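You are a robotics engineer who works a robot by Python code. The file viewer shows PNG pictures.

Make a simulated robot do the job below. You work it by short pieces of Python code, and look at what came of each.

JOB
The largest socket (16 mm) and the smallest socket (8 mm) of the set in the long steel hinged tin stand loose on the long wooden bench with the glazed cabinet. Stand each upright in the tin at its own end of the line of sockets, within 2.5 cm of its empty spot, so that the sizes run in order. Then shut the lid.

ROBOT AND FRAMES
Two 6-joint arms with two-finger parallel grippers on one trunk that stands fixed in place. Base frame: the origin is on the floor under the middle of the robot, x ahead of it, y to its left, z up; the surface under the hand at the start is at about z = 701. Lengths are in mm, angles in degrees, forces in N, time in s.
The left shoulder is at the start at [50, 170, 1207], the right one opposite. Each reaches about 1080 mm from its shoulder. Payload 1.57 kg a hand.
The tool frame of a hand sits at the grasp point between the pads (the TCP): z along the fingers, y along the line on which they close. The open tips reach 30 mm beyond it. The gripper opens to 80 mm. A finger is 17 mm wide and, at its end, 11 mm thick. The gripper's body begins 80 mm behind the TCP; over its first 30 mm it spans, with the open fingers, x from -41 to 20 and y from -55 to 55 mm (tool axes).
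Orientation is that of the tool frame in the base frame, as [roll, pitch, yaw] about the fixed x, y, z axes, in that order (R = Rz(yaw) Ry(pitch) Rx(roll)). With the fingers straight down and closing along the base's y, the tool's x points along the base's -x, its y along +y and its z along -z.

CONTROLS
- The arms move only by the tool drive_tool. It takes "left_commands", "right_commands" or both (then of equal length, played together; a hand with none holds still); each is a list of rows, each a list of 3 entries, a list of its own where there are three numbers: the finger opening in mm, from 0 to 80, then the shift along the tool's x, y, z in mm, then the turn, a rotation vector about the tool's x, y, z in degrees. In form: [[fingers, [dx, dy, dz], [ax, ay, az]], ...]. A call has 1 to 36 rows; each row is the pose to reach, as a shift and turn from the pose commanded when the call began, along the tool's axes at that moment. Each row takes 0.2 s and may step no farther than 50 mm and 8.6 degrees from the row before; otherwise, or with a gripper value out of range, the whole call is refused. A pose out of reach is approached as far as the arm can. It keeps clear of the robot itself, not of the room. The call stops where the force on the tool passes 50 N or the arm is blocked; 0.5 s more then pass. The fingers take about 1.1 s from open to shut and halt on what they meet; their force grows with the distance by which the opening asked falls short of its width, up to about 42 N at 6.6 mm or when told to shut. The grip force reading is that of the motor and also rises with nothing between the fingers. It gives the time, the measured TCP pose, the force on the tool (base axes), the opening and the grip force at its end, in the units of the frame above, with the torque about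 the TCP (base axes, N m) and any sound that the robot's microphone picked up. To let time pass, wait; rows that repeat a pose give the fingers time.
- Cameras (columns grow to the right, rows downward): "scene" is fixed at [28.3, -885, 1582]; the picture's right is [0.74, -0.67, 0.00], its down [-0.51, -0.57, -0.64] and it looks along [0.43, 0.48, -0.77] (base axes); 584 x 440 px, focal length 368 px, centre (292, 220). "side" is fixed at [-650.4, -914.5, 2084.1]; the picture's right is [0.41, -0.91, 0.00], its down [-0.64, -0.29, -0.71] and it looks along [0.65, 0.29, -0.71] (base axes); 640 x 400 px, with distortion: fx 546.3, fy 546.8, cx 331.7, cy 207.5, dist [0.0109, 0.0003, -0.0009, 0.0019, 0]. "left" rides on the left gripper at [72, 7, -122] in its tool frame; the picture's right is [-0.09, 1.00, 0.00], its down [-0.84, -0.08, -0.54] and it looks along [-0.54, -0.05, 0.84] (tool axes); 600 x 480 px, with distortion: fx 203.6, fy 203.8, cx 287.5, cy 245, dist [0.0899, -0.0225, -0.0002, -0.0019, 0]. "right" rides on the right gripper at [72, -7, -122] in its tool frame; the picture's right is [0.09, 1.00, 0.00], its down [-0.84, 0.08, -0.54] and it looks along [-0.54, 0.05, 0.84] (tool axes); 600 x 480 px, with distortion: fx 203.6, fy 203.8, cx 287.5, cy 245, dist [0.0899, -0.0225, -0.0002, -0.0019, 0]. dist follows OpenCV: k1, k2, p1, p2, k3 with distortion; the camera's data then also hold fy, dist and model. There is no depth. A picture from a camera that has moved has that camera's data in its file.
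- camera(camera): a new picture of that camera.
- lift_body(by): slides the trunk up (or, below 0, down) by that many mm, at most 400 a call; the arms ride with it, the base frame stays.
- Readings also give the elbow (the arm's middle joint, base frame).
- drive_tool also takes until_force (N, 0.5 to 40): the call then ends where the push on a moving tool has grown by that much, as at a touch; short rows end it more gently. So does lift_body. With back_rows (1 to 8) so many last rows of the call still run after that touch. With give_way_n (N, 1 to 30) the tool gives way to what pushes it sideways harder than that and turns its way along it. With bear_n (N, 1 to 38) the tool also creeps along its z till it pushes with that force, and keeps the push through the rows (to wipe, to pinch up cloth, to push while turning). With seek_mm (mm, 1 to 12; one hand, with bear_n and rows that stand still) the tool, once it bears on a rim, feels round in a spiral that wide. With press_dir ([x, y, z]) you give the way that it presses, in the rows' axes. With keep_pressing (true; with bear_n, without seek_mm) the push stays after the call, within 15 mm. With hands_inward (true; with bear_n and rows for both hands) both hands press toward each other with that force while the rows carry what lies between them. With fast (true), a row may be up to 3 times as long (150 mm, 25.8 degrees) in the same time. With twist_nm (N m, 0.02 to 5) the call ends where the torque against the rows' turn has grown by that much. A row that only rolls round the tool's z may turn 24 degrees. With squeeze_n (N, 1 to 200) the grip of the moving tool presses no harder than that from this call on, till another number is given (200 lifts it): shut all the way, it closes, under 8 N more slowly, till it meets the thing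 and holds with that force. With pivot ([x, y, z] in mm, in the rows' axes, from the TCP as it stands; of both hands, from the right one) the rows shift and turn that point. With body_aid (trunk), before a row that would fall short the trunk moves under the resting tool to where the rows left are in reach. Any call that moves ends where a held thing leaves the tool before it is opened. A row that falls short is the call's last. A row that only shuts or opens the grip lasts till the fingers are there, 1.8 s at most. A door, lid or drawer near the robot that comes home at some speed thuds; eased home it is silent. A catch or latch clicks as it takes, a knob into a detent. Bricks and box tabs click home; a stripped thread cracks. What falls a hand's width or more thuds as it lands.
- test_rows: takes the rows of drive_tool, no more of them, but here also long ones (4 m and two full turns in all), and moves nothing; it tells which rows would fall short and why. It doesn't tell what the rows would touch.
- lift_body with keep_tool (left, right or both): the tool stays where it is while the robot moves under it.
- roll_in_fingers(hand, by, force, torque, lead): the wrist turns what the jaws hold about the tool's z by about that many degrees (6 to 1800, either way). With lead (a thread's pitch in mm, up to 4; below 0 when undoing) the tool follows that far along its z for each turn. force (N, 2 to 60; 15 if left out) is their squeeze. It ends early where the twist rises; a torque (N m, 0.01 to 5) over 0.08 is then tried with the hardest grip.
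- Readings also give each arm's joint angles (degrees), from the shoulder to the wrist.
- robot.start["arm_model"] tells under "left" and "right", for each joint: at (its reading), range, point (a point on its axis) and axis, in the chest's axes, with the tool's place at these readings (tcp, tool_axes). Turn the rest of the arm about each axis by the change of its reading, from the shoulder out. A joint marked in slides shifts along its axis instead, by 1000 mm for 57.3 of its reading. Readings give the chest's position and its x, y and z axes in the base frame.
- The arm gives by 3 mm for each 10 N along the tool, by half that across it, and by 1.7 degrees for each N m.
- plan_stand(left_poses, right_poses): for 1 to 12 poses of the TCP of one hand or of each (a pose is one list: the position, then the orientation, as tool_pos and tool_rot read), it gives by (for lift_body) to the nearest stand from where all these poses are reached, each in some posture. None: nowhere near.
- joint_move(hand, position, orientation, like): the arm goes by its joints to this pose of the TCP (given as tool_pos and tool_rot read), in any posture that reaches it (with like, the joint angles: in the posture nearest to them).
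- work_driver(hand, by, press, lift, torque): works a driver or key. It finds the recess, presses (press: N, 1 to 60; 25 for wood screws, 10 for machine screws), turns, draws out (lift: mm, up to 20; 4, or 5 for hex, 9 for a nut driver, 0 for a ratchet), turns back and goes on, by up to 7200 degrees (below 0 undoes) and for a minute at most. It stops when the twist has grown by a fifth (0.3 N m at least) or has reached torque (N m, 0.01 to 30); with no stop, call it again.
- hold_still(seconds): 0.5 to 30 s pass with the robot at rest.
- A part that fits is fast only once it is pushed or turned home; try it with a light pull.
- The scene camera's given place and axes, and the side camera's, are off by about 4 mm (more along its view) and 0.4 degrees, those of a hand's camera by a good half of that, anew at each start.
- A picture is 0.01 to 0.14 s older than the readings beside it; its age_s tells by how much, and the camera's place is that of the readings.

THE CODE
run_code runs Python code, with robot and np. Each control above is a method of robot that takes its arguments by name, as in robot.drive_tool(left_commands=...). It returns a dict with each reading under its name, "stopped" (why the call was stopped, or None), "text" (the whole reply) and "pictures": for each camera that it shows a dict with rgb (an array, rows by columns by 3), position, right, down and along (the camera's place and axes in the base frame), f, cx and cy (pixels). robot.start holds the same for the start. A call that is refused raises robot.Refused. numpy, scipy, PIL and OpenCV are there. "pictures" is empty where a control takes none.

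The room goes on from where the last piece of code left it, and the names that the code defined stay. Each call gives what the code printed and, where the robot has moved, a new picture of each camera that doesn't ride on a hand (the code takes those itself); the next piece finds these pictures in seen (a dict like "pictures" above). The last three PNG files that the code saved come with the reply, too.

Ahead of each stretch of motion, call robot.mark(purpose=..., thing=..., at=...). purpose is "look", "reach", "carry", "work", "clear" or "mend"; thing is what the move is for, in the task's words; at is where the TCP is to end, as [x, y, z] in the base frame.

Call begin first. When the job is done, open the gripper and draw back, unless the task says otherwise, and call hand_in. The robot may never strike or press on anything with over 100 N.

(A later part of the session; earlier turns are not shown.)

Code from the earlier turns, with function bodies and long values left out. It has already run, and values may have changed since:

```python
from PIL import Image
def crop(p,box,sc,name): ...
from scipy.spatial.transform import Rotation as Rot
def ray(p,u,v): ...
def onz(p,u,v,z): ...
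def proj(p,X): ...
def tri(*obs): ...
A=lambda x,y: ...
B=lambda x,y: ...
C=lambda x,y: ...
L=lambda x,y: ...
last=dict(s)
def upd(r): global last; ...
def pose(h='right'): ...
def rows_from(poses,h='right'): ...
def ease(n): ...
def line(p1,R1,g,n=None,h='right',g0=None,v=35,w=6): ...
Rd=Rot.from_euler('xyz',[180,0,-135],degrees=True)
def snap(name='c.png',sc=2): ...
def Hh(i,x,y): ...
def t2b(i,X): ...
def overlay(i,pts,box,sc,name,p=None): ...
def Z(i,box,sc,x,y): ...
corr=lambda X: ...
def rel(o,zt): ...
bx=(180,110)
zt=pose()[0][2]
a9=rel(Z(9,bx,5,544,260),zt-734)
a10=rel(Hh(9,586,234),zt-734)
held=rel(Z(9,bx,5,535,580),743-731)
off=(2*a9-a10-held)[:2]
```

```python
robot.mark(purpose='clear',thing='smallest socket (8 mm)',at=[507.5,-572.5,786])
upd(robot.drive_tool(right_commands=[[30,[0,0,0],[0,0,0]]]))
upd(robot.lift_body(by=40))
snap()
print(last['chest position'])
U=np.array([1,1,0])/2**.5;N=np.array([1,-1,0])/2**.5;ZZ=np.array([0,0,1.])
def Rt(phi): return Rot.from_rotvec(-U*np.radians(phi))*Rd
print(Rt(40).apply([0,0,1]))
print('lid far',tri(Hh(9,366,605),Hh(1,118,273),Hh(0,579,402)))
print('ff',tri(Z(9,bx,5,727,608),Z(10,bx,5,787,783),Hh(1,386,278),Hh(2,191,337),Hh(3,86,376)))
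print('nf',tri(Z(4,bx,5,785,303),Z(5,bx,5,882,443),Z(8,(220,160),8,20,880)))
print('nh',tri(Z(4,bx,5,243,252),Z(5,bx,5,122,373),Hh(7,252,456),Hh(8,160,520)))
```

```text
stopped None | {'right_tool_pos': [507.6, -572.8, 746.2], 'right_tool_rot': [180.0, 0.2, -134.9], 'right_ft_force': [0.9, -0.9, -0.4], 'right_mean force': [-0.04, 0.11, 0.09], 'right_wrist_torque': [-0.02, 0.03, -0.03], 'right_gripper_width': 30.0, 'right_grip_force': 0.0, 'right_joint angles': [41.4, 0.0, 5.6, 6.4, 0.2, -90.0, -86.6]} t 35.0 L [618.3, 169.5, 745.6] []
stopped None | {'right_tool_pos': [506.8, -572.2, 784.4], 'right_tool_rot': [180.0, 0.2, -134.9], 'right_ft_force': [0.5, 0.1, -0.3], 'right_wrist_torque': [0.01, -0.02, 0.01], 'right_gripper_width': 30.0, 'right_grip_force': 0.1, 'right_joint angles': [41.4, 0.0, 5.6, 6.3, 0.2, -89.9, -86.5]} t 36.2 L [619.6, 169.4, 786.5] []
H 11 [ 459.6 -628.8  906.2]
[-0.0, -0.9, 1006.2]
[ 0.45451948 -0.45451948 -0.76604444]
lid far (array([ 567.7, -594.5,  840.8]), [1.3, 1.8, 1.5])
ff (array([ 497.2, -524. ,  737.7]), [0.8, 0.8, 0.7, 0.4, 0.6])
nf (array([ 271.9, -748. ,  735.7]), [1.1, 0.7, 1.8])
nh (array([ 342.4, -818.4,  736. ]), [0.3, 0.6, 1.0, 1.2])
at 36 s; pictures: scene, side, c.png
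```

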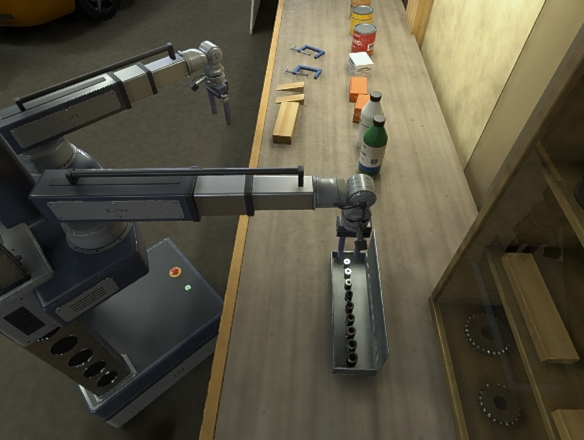

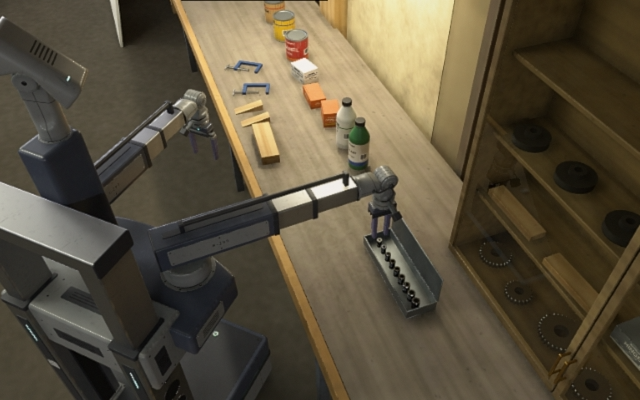

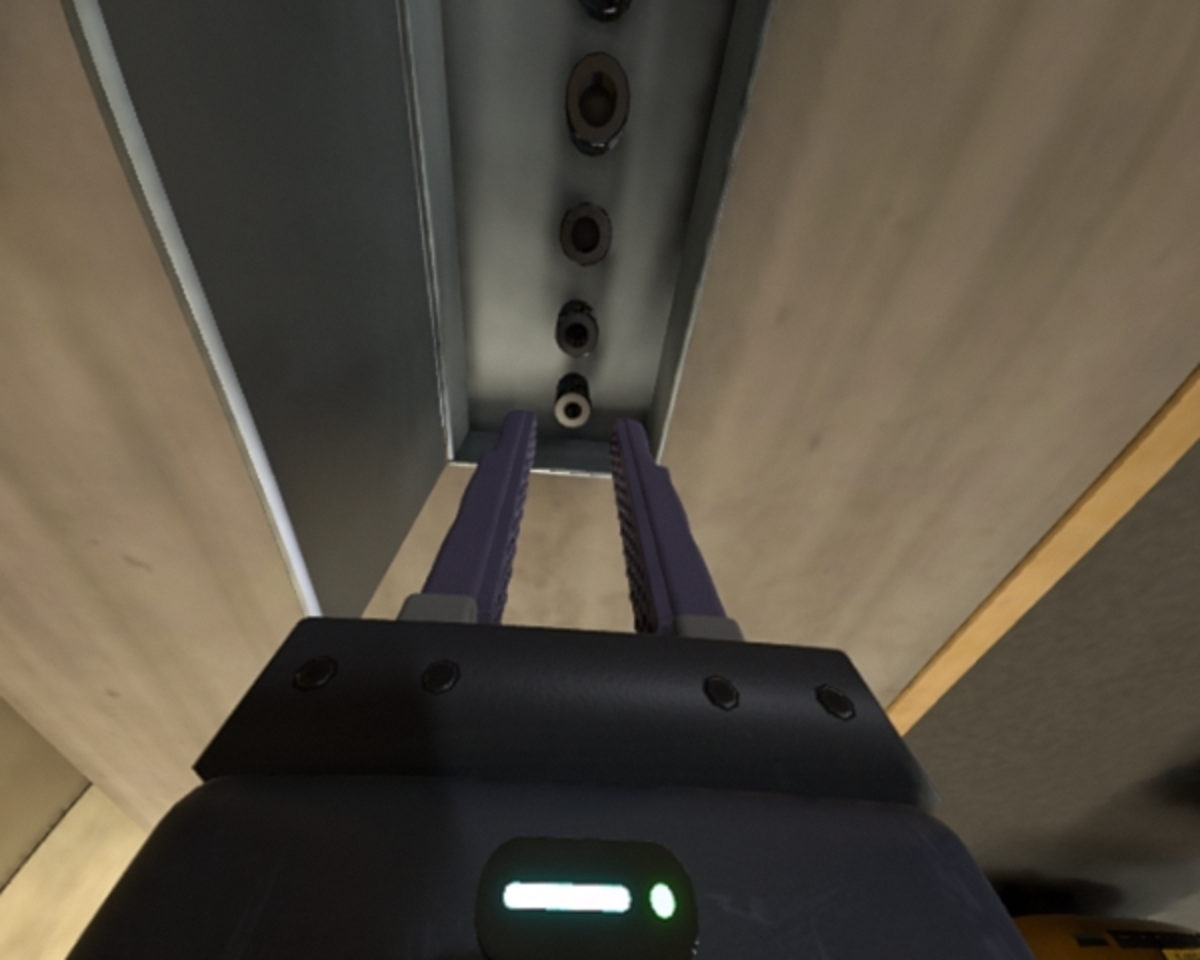

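```python
from PIL import ImageDraw
zw=last['chest position'][2]
p0,R0=pose();n0=p0@N;u0=p0@U;print(n0,u0)
def sm(t): t=np.clip(t,0,1);return 3*t*t-2*t**3
def tcp_of(u,cn,phi,zw):
    f=np.radians(phi);return U*u+N*(cn-30*np.sin(f))+ZZ*(zw-220*np.cos(f))
n=14;T=np.arange(1,n+1)/n
transit=[(56,u0+(-176-u0)*sm(t/0.9),n0+(829-n0)*sm((t-0.45)/0.55),48.6*sm(t/0.8)) for t in T]
def jaw(w,cn,phi,zw):
    f=np.radians(phi);a=np.array([np.sin(f),-np.cos(f)]);b=np.array([np.cos(f),np.sin(f)]);Cc=np.array([cn,zw-250*np.cos(f)])
    out=[[Cc+sg*b*w/2,Cc+sg*b*(w/2+11),Cc+sg*b*(w/2+18)-110*a,Cc+sg*b*w/2-110*a] for sg in(1,-1)]
    out.append([Cc-110*a+b*47,Cc-160*a+b*47,Cc-160*a-b*47,Cc-110*a-b*47]);return out
def sketch(path,zw,name):
    im=Image.new('RGB',(1200,1100),'white');d=ImageDraw.Draw(im);f=lambda q:((q[0]-590)*4,(965-q[1])*4)
    for i,(w,u,cn,phi) in enumerate(path):
        for k,pl in enumerate(jaw(w,cn,phi,zw)): d.polygon([f(q) for q in pl],outline=['red','blue','gray'][k])
    d.line([f(q) for q in[(721,737),(721,701),(819.5,701),(819.5,737),(821,738),(821,840)]],fill='black',width=8)
    d.line([f((819.5-101*np.cos(t),738+101*np.sin(t))) for t in np.linspace(0,1.57,40)],fill='green',width=2);im.save(name)
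sketch(transit,zw,'a.png')
zw2=976.7
def arc_pt(beta,r,zw2):
    b=np.radians(beta);cn=819.5-r*np.cos(b);cz=738+r*np.sin(b);return cn,np.degrees(np.arccos((zw2-cz)/250))
arc=[(36,-176,*arc_pt(97.3+(9-97.3)*e,74.1+4.5*e,zw2)) for e in ease(18)]
sketch(arc,zw2,'b.png');print(np.round(arc,1))
zm=p0[2]+220
rt=rows_from([(w,tcp_of(u,cn,phi,zm),Rt(phi)) for w,u,cn,phi in transit])
print(robot.test_rows(right_commands=rt)['text'])
print(np.linalg.norm(np.diff([r[1] for r in rt],axis=0),axis=1).round(1),np.linalg.norm(np.diff([r[2] for r in rt],axis=0),axis=1).round(1))
```

```text
762.9682169002847 -46.244783489600245
[[  36.  -176.   825.3   48.8]
 [  36.  -176.   820.6   48.9]
 [  36.  -176.   815.2   48.9]
 [  36.  -176.   809.    48.8]
 [  36.  -176.   802.2   48.5]
 [  36.  -176.   795.1   48. ]
 [  36.  -176.   787.8   47.2]
 [  36.  -176.   780.6   46.1]
 [  36.  -176.   773.7   44.7]
 [  36.  -176.   767.2   43.1]
 [  36.  -176.   761.4   41.2]
 [  36.  -176.   756.3   39. ]
 [  36.  -176.   752.1   36.7]
 [  36.  -176.   748.6   34.3]
 [  36.  -176.   746.    31.8]
 [  36.  -176.   744.    29.4]
 [  36.  -176.   742.7   27.1]
 [  36.  -176.   741.9   25.1]]
every row is in reach
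[ 6.7 10.2 13.4 16.1 18.4 19.7 20.2 20.  18.4 15.5 12.2  8.   3.1] [3.  4.5 5.6 6.2 6.5 6.3 5.7 4.7 3.3 1.5 0.  0.  0. ]
at 36 s; pictures: scene, side, a.png, b.png
```

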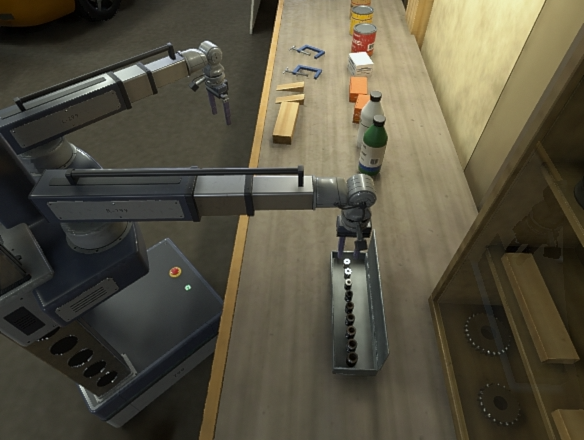

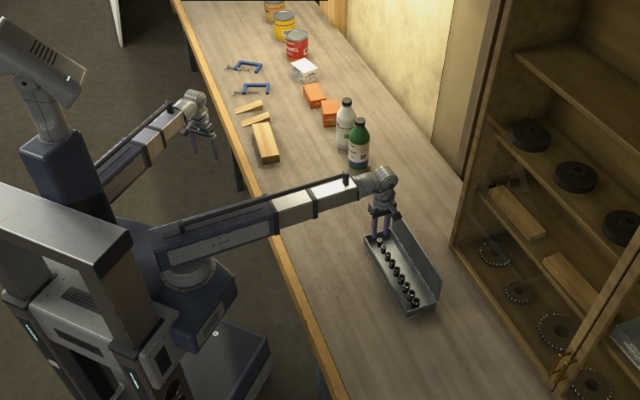

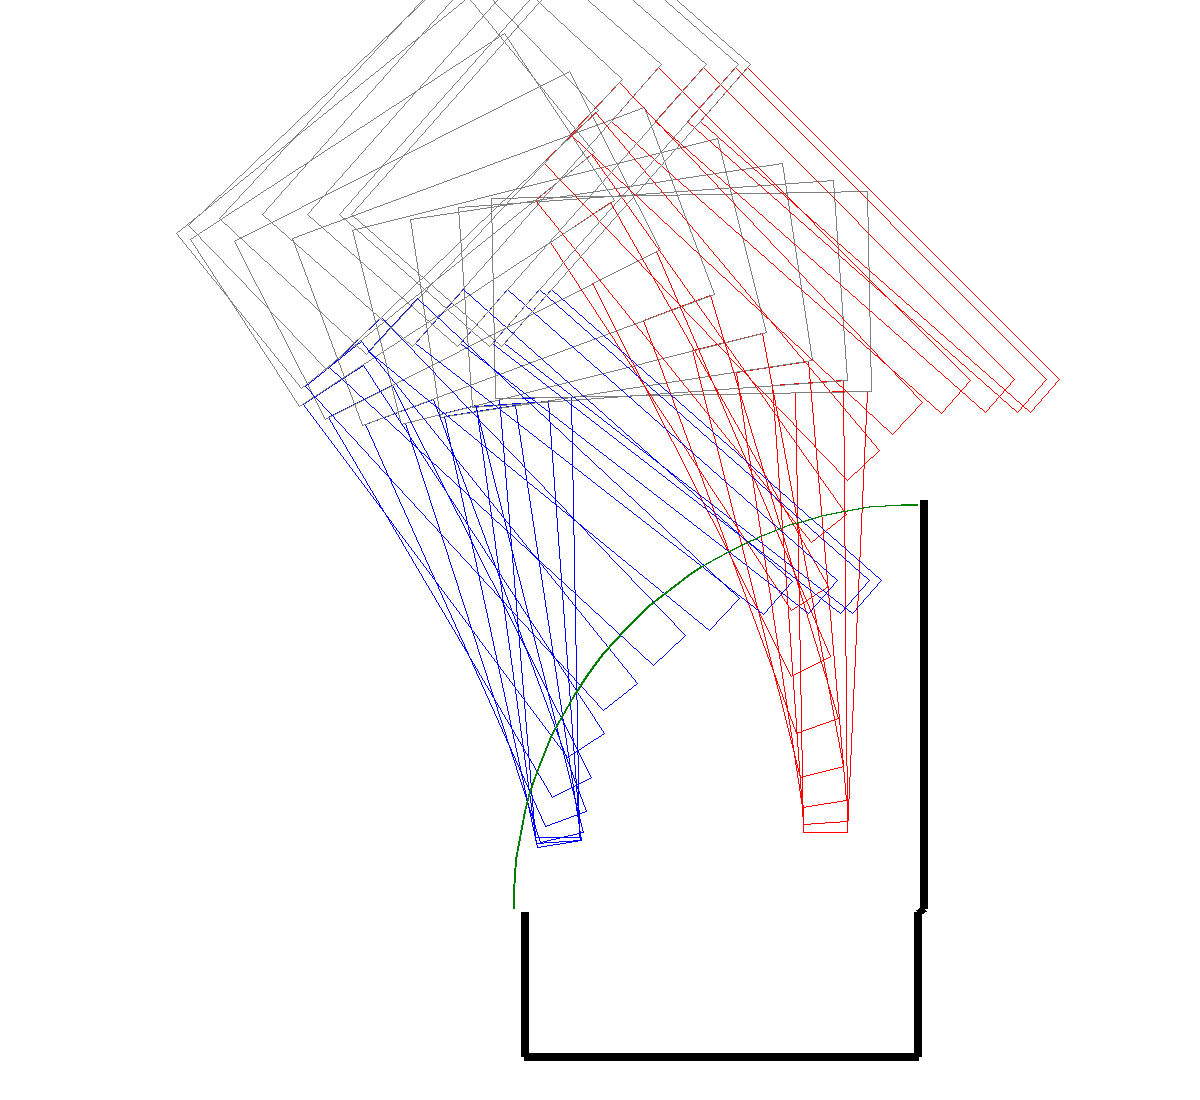

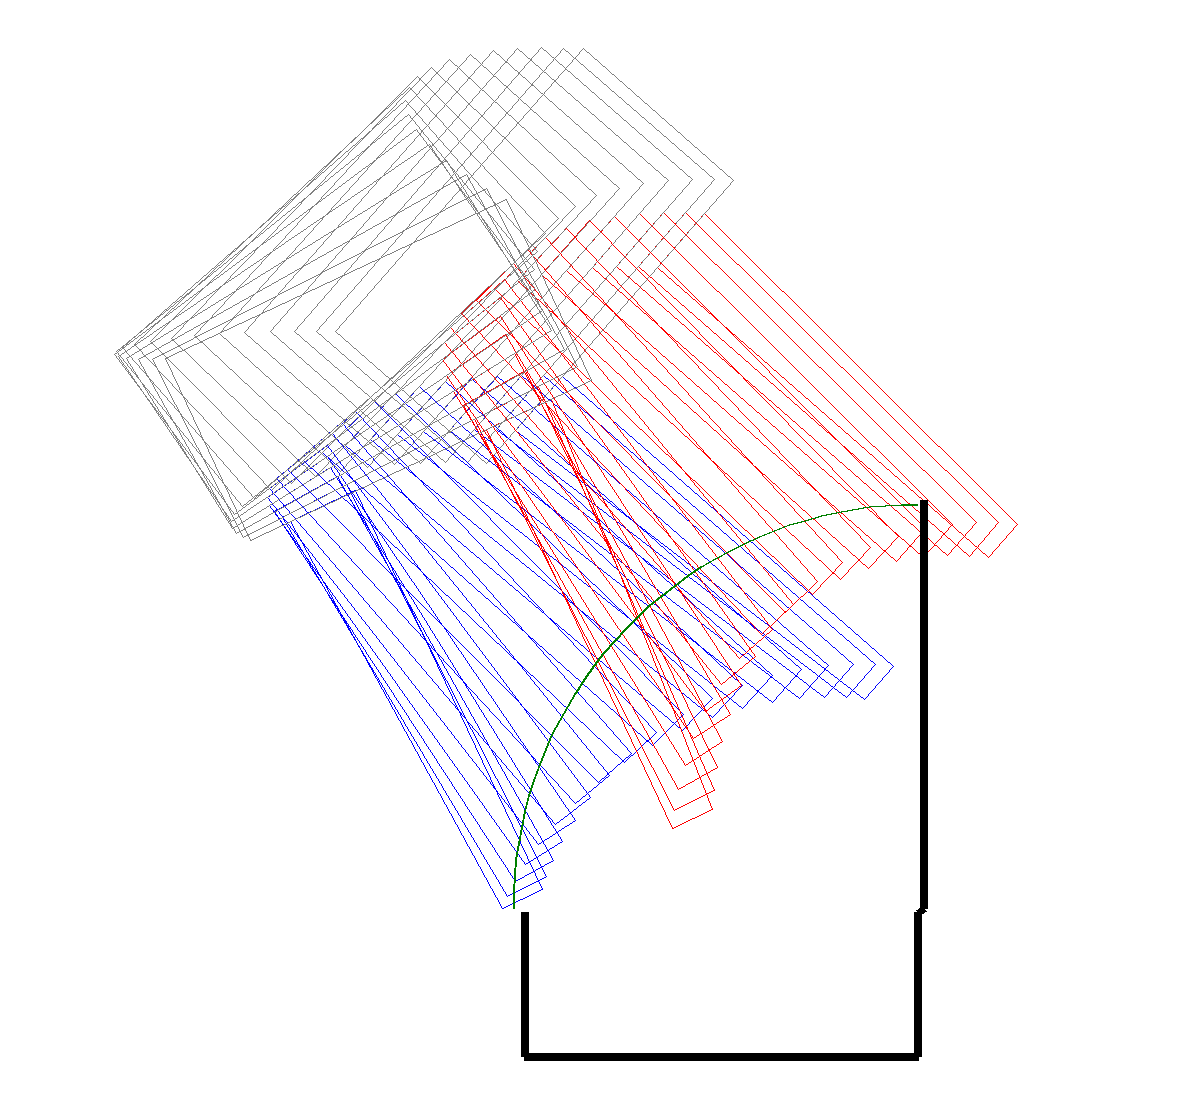

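```python
robot.mark(purpose='reach',thing='lid of the tin',at=[float(x) for x in tcp_of(-176,829,48.6,zw2)])
upd(robot.drive_tool(right_commands=rt))
def state():
    p,R=pose();w=last['right_gripper_width'];a=R.apply([0,0,1]);Cc=p+30*a;lo=p+R.apply([0,w/2,30]);up=p+R.apply([0,-w/2,30])
    print('phi',np.degrees(np.arctan2(a@N,-a[2])).round(2),'u',(Cc@U).round(1),'C',(Cc@N).round(1),Cc[2].round(1),'lower',(lo@N).round(1),lo[2].round(1),'upper',(up@N).round(1),up[2].round(1),'chest',last['chest position'][2])
state();snap()
pts=[U*u+N*nn+ZZ*z for u in np.arange(-336,-15,20) for nn,z in[(821,840),(819.5,738),(721,737)]]
overlay(12,pts,(100,0,500,330),3,'a.png')
```

```text
stopped None | {'right_tool_pos': [446.0, -695.3, 860.2], 'right_tool_rot': [-131.4, 0.1, -135.1], 'right_ft_force': [0.1, 0.2, 0.8], 'right_wrist_torque': [-0.04, 0.01, -0.05], 'right_gripper_width': 55.8, 'right_grip_force': 0.1, 'right_joint angles': [55.6, 0.0, 2.3, 3.1, 11.8, -42.4, -105.7]} t 39.4 L [619.1, 169.5, 786.7] []
phi 48.6 u -176.3 C 829.5 840.4 lower 811.1 819.4 upper 848.0 861.3 chest 1006.3
H 12 [ 333.3 -684.9  945.5]
at 39 s; pictures: scene, side, c.png, a.png
```

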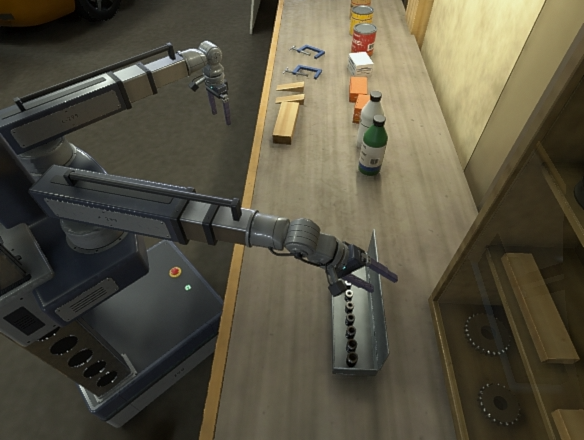

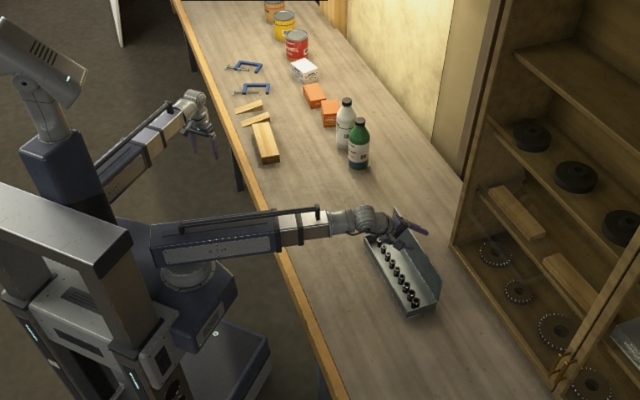

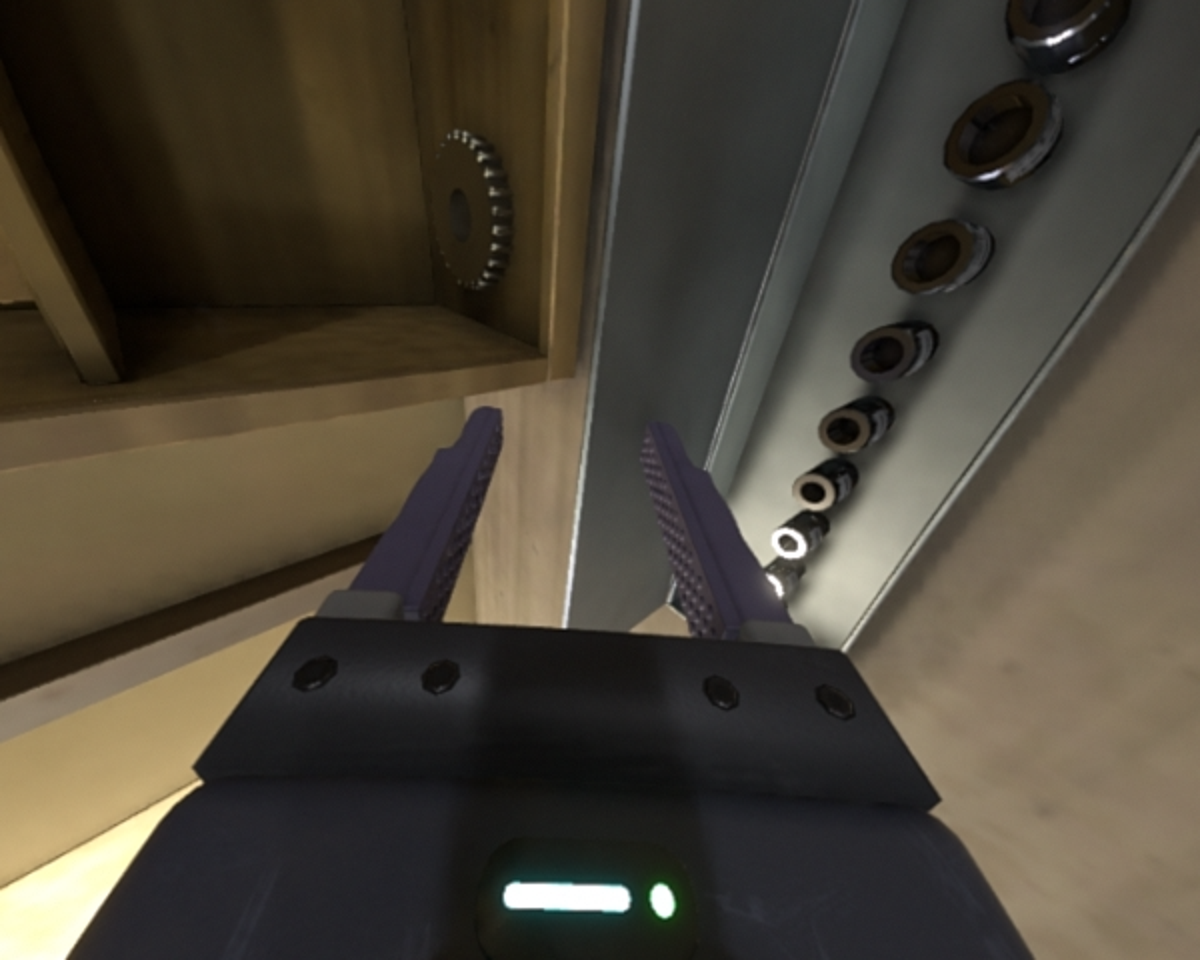

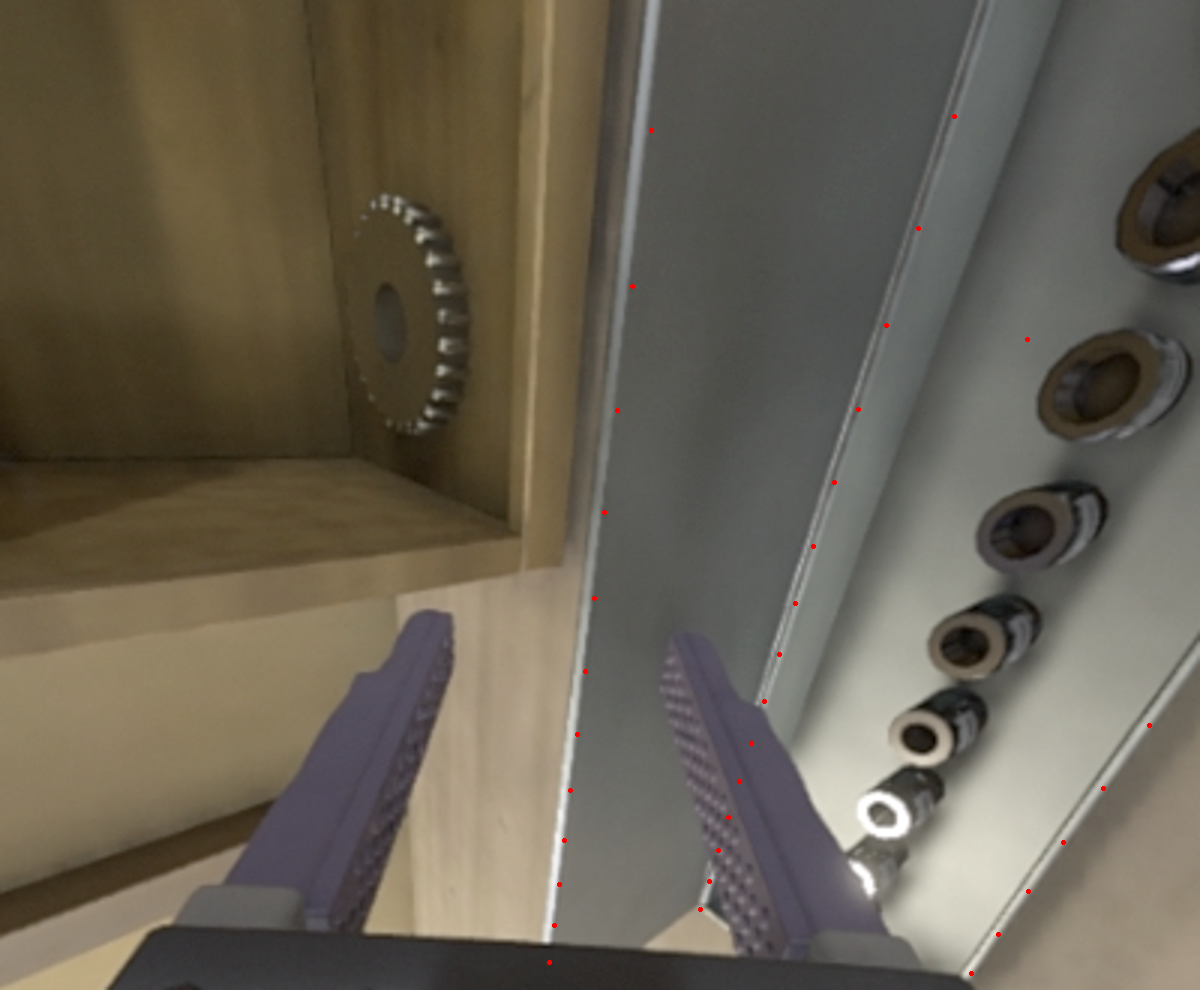

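```python
upd(robot.lift_body(by=-29));state()
def cur_zw():
    p,R=pose();return p[2]-220*R.apply([0,0,1])[2]
def arc_rows(path):
    zm=cur_zw();return rows_from([(w,tcp_of(u,cn,phi,zm),Rt(phi)) for w,u,cn,phi in path])
def arc_seg(b0,b1,n,w=36):
    out=[]
    for e in ease(n):
        b=b0+(b1-b0)*e;out.append((w,-176,*arc_pt(b,74.1+4.5*(97.3-b)/88.3,zw2)))
    return out
seg=arc_seg(97.3,62,9)
robot.mark(purpose='work',thing='lid of the tin',at=[float(x) for x in tcp_of(-176,733,23,zw2)])
r=upd(robot.drive_tool(right_commands=arc_rows(seg),until_force=6));state();print(r['text'][-300:]);snap()
overlay(13,pts,(100,0,500,330),3,'a.png')
```

```text
stopped None | {'right_tool_pos': [445.5, -694.6, 830.9], 'right_tool_rot': [-131.4, 0.1, -135.1], 'right_ft_force': [-0.9, -0.1, 0.1], 'right_wrist_torque': [-0.02, 0.02, 0.04], 'right_gripper_width': 55.8, 'right_grip_force': 0.0, 'right_joint angles': [55.6, 0.0, 2.4, 3.1, 11.7, -42.5, -105.6]} t 40.5 L [619.9, 170.0, 756.4] []
phi 48.6 u -176.1 C 828.7 811.1 lower 810.2 790.1 upper 847.1 832.0 chest 976.4
stopped None | {'right_tool_pos': [414.4, -663.4, 826.1], 'right_tool_rot': [-133.2, -0.2, -134.9], 'right_ft_force': [-0.6, 0.2, 0.0], 'right_wrist_torque': [0.0, 0.0, 0.02], 'right_gripper_width': 36.3, 'right_grip_force': 0.1, 'right_joint angles': [56.5, 0.0, 1.2, 1.9, 11.8, -44.4, -106.6]} t 43.0 L [619.8, 170.1, 756.5] []
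phi 46.8 u -176.1 C 784.0 805.6 lower 771.6 792.3 upper 796.4 818.8 chest 976.4
[56.5, 0.0, 1.2, 1.9, 11.8, -44.4, -106.6]
right_elbow: [246.0, -469.1, 979.0]
right joints allow a turn about the tool's z of: [280.0, -60.0]
trunk travel left (down, up): [-483.0, 487.0]
chest position: [0.9, 0.2, 976.4]
chest axes: [[1.0, 0.0, -0.0001], [0.0, 1.0, 0.0005], [0.0001, -0.0005, 1.0]]
H 13 [ 305.3 -654.9  913.6]
at 43 s; pictures: scene, side, c.png, a.png
```

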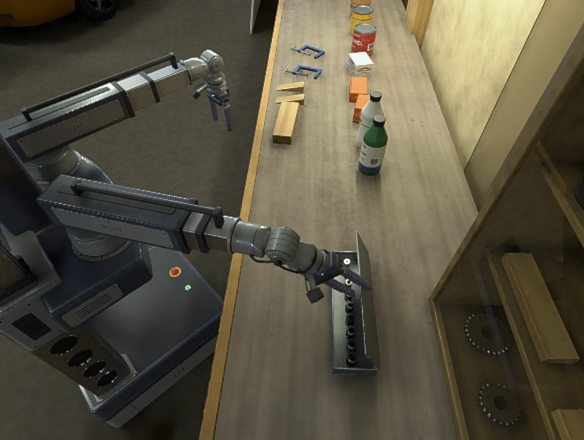

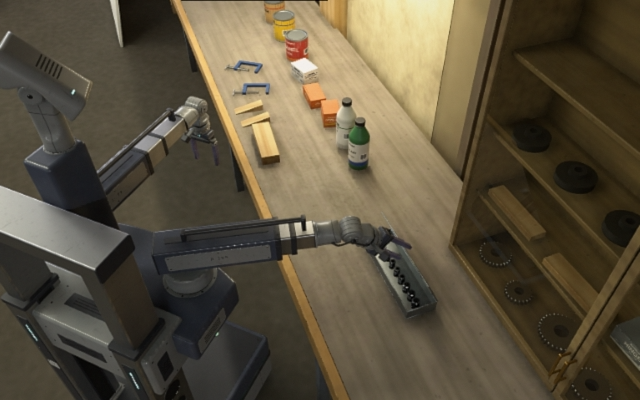

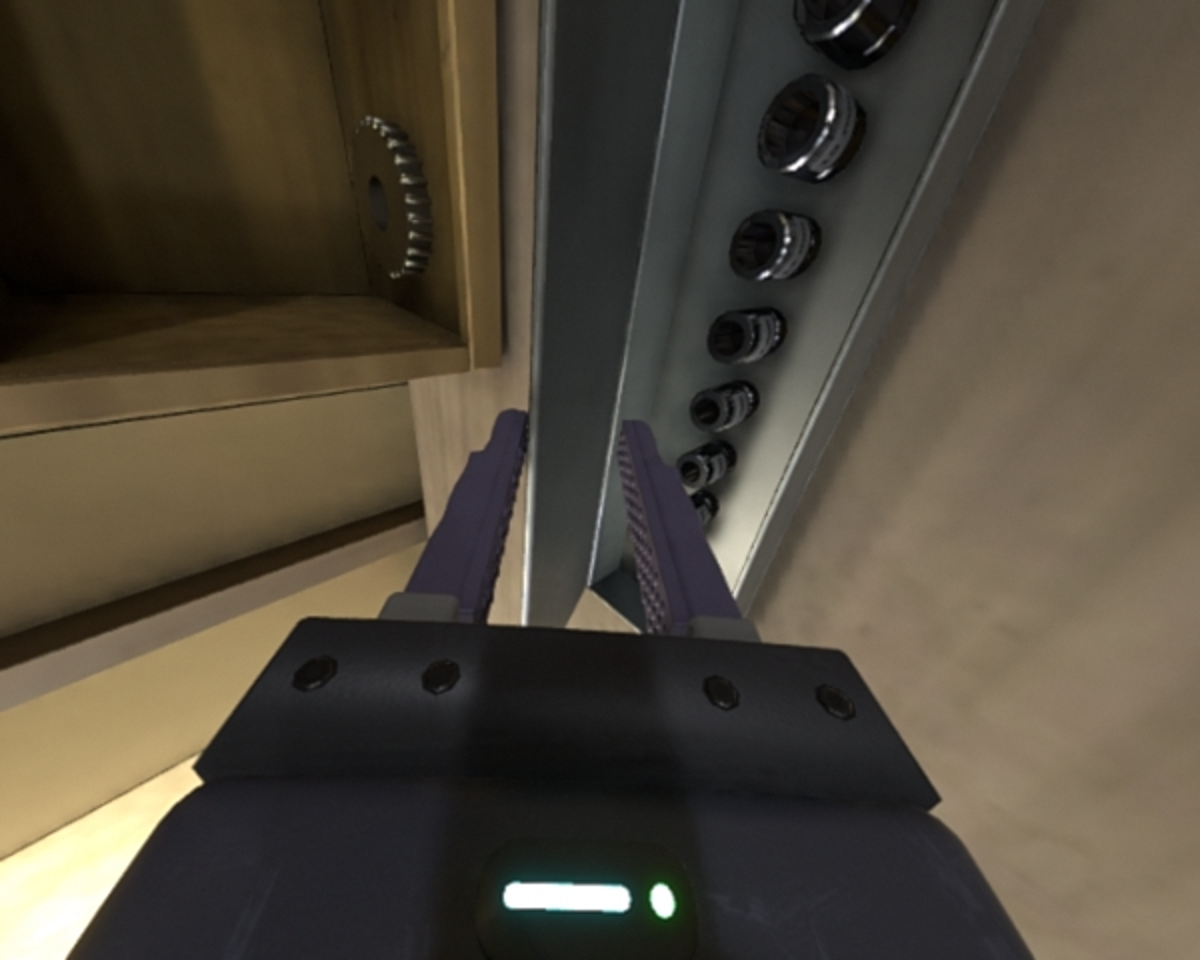

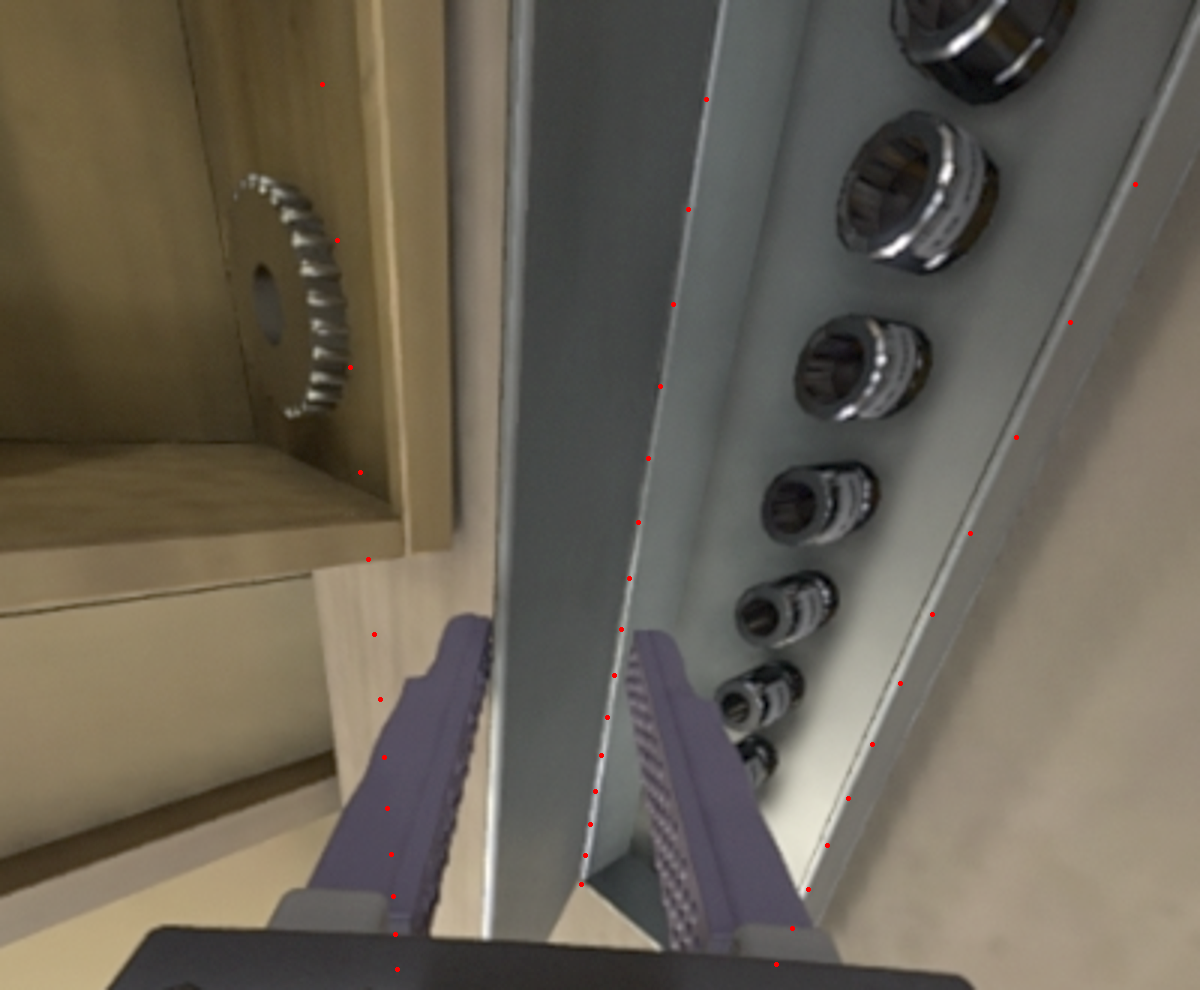

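```python
seg=arc_seg(62,12,12)
r=upd(robot.drive_tool(right_commands=arc_rows(seg),until_force=6));state();snap()
overlay(14,pts,(100,0,500,330),3,'a.png')
```

```text
stopped None | {'right_tool_pos': [390.5, -640.3, 780.5], 'right_tool_rot': [-153.0, 0.1, -135.0], 'right_ft_force': [-0.8, 0.6, 0.2], 'right_wrist_torque': [0.01, 0.06, -0.03], 'right_gripper_width': 36.3, 'right_grip_force': 0.1, 'right_joint angles': [55.9, 0.0, 2.0, 2.7, 5.6, -63.6, -102.2]} t 46.0 L [619.8, 170.1, 756.5] []
phi 27.0 u -176.6 C 742.5 753.8 lower 726.3 745.5 upper 758.7 762.0 chest 976.4
H 14 [ 304.5 -656.   891. ]
at 46 s; pictures: scene, side, c.png, a.png
```

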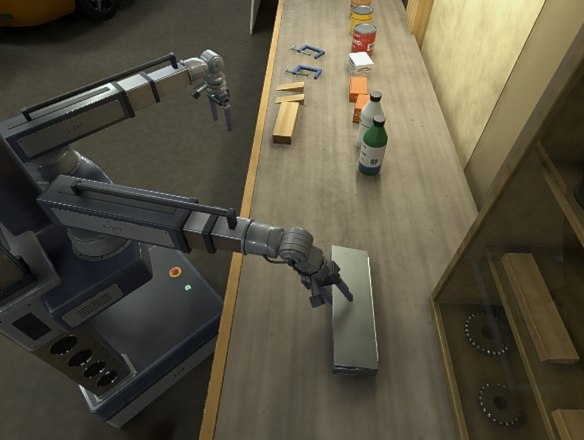

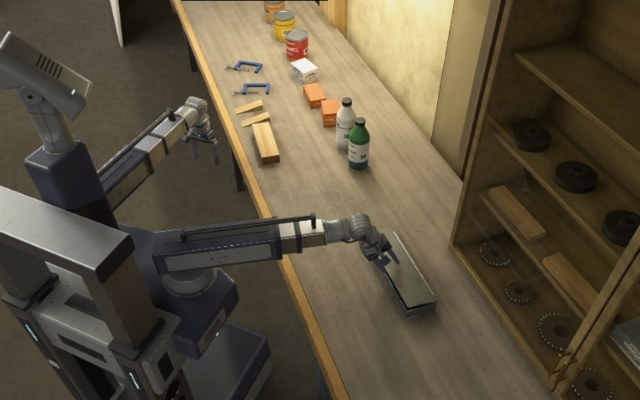

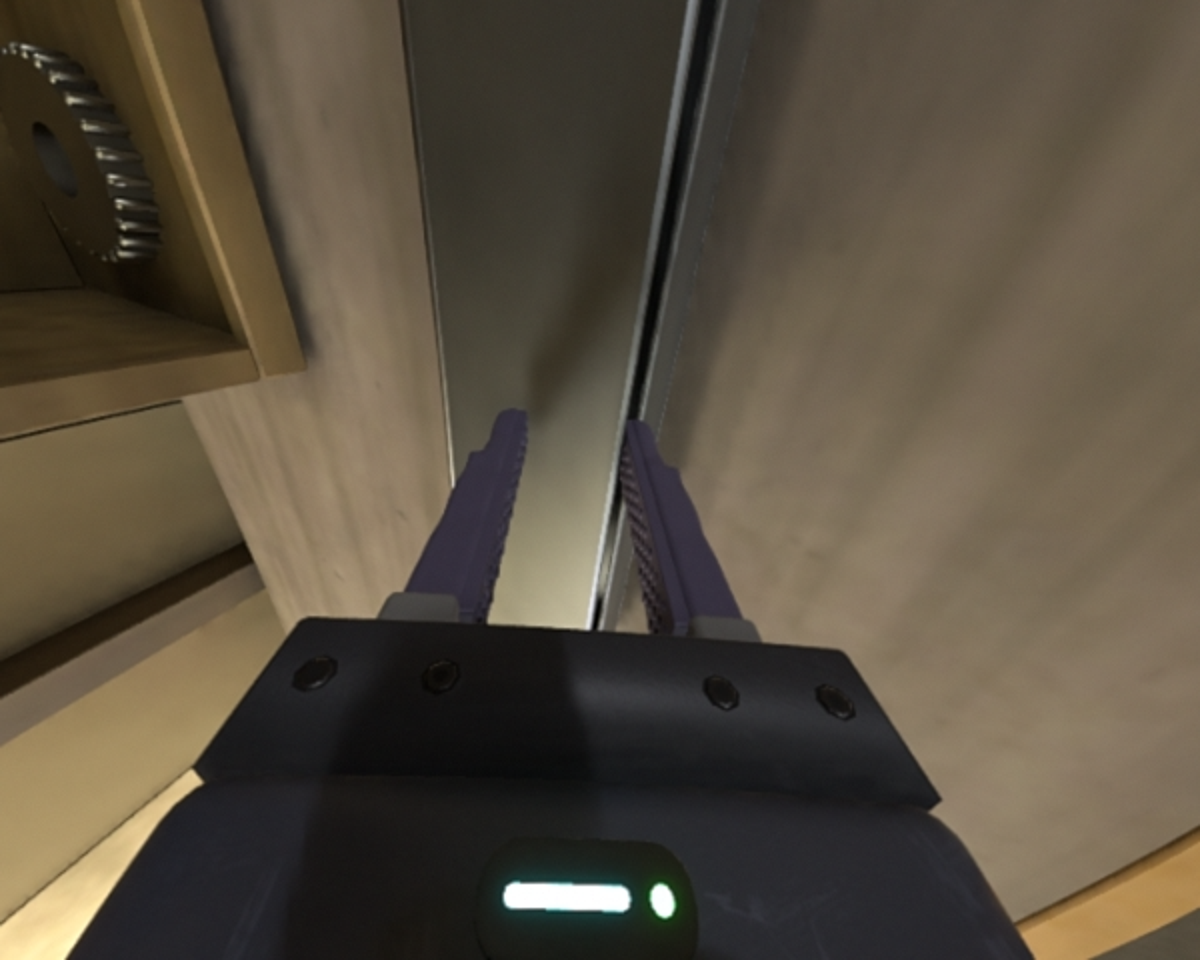

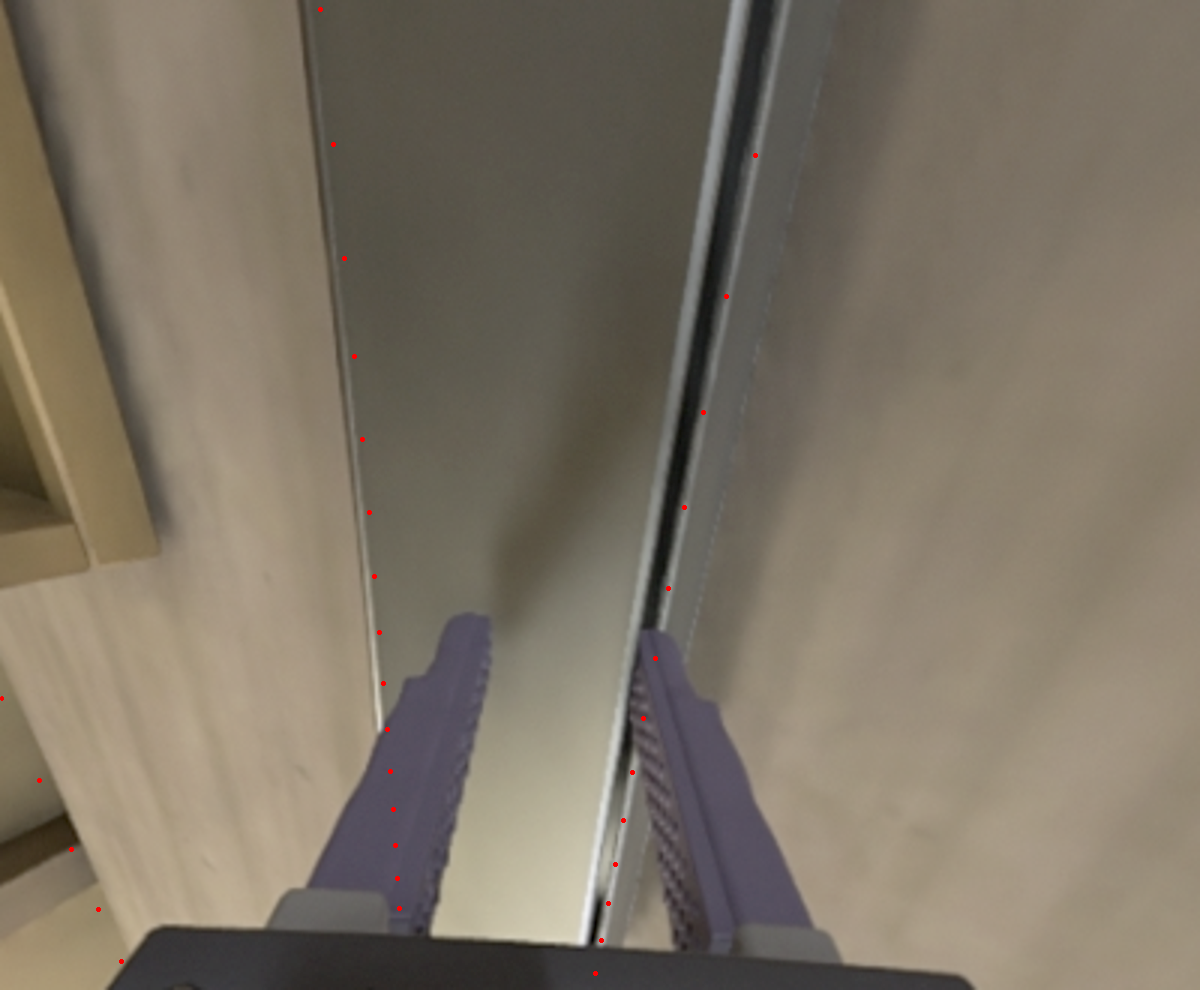

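```python
from scipy.optimize import brentq
zm=cur_zw()
def from_lower(ln,lz,w=36):
    phi=brentq(lambda f:zm-250*np.cos(np.radians(f))-w/2*np.sin(np.radians(f))-lz,6,60)
    return (w,-176.6,ln+w/2*np.cos(np.radians(phi)),phi)
seg=[from_lower(*q) for q in [(725,743.8),(723.6,742.2),(722.2,740.9),(720.8,739.9),(719.3,739.2),(717.6,738.6),(715.6,738.1),(713.5,737.8)]]
print(np.round(seg,1))
r=upd(robot.drive_tool(right_commands=arc_rows(seg),until_force=4));state();print(r['text']);snap()
overlay(15,pts,(100,0,500,330),3,'a.png')
ps=robot.camera(camera='side')['pictures']['side'];crop(ps,(340,200,470,340),7,'b.png')
```

```text
[[  36.  -176.6  741.2   25.9]
 [  36.  -176.6  739.9   24.9]
 [  36.  -176.6  738.6   24.1]
 [  36.  -176.6  737.3   23.4]
 [  36.  -176.6  735.9   22.9]
 [  36.  -176.6  734.2   22.5]
 [  36.  -176.6  732.3   22.1]
 [  36.  -176.6  730.2   21.9]]
stopped None | {'right_tool_pos': [384.4, -632.2, 772.3], 'right_tool_rot': [-158.0, 0.0, -134.8], 'right_ft_force': [-0.8, -0.9, 0.7], 'right_wrist_torque': [0.0, 0.0, 0.01], 'right_gripper_width': 36.3, 'right_grip_force': 0.1, 'right_joint angles': [55.7, 0.0, 2.2, 2.9, 4.3, -68.4, -101.5]} t 48.0 L [619.8, 170.0, 756.5] []
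phi 22.0 u -175.2 C 730.1 744.5 lower 713.3 737.7 upper 746.9 751.3 chest 976.4
t: 48.0
left_tool_pos: [619.8, 170.0, 756.5]
left_tool_rot: [179.9, 0.1, -180.0]
left_ft_force: [-1.1, -0.4, 0.5]
left_wrist_torque: [-0.01, 0.03, -0.04]
left_gripper_width: 79.8
left_grip_force: 0.0
left_joint angles: [0.1, 0.0, 4.0, 5.7, 0.0, -90.0, 0.0]
left_elbow: [519.1, 168.4, 977.1]
right_tool_pos: [384.4, -632.2, 772.3]
right_tool_rot: [-158.0, 0.0, -134.8]
right_ft_force: [-0.8, -0.9, 0.7]
right_wrist_torque: [0.0, 0.0, 0.01]
right_gripper_width: 36.3
right_grip_force: 0.1
right_joint angles: [55.7, 0.0, 2.2, 2.9, 4.3, -68.4, -101.5]
right_elbow: [269.7, -491.9, 979.0]
right joints allow a turn about the tool's z of: [270.0, -70.0]
trunk travel left (down, up): [-483.0, 487.0]
chest position: [0.9, 0.2, 976.4]
chest axes: [[1.0, 0.0, -0.0001], [0.0, 1.0, 0.0006], [0.0001, -0.0006, 1.0]]
heard: thud
H 15 [ 305.9 -656.9  886.3]
at 48 s; pictures: scene, side, c.png, a.png, b.png
```

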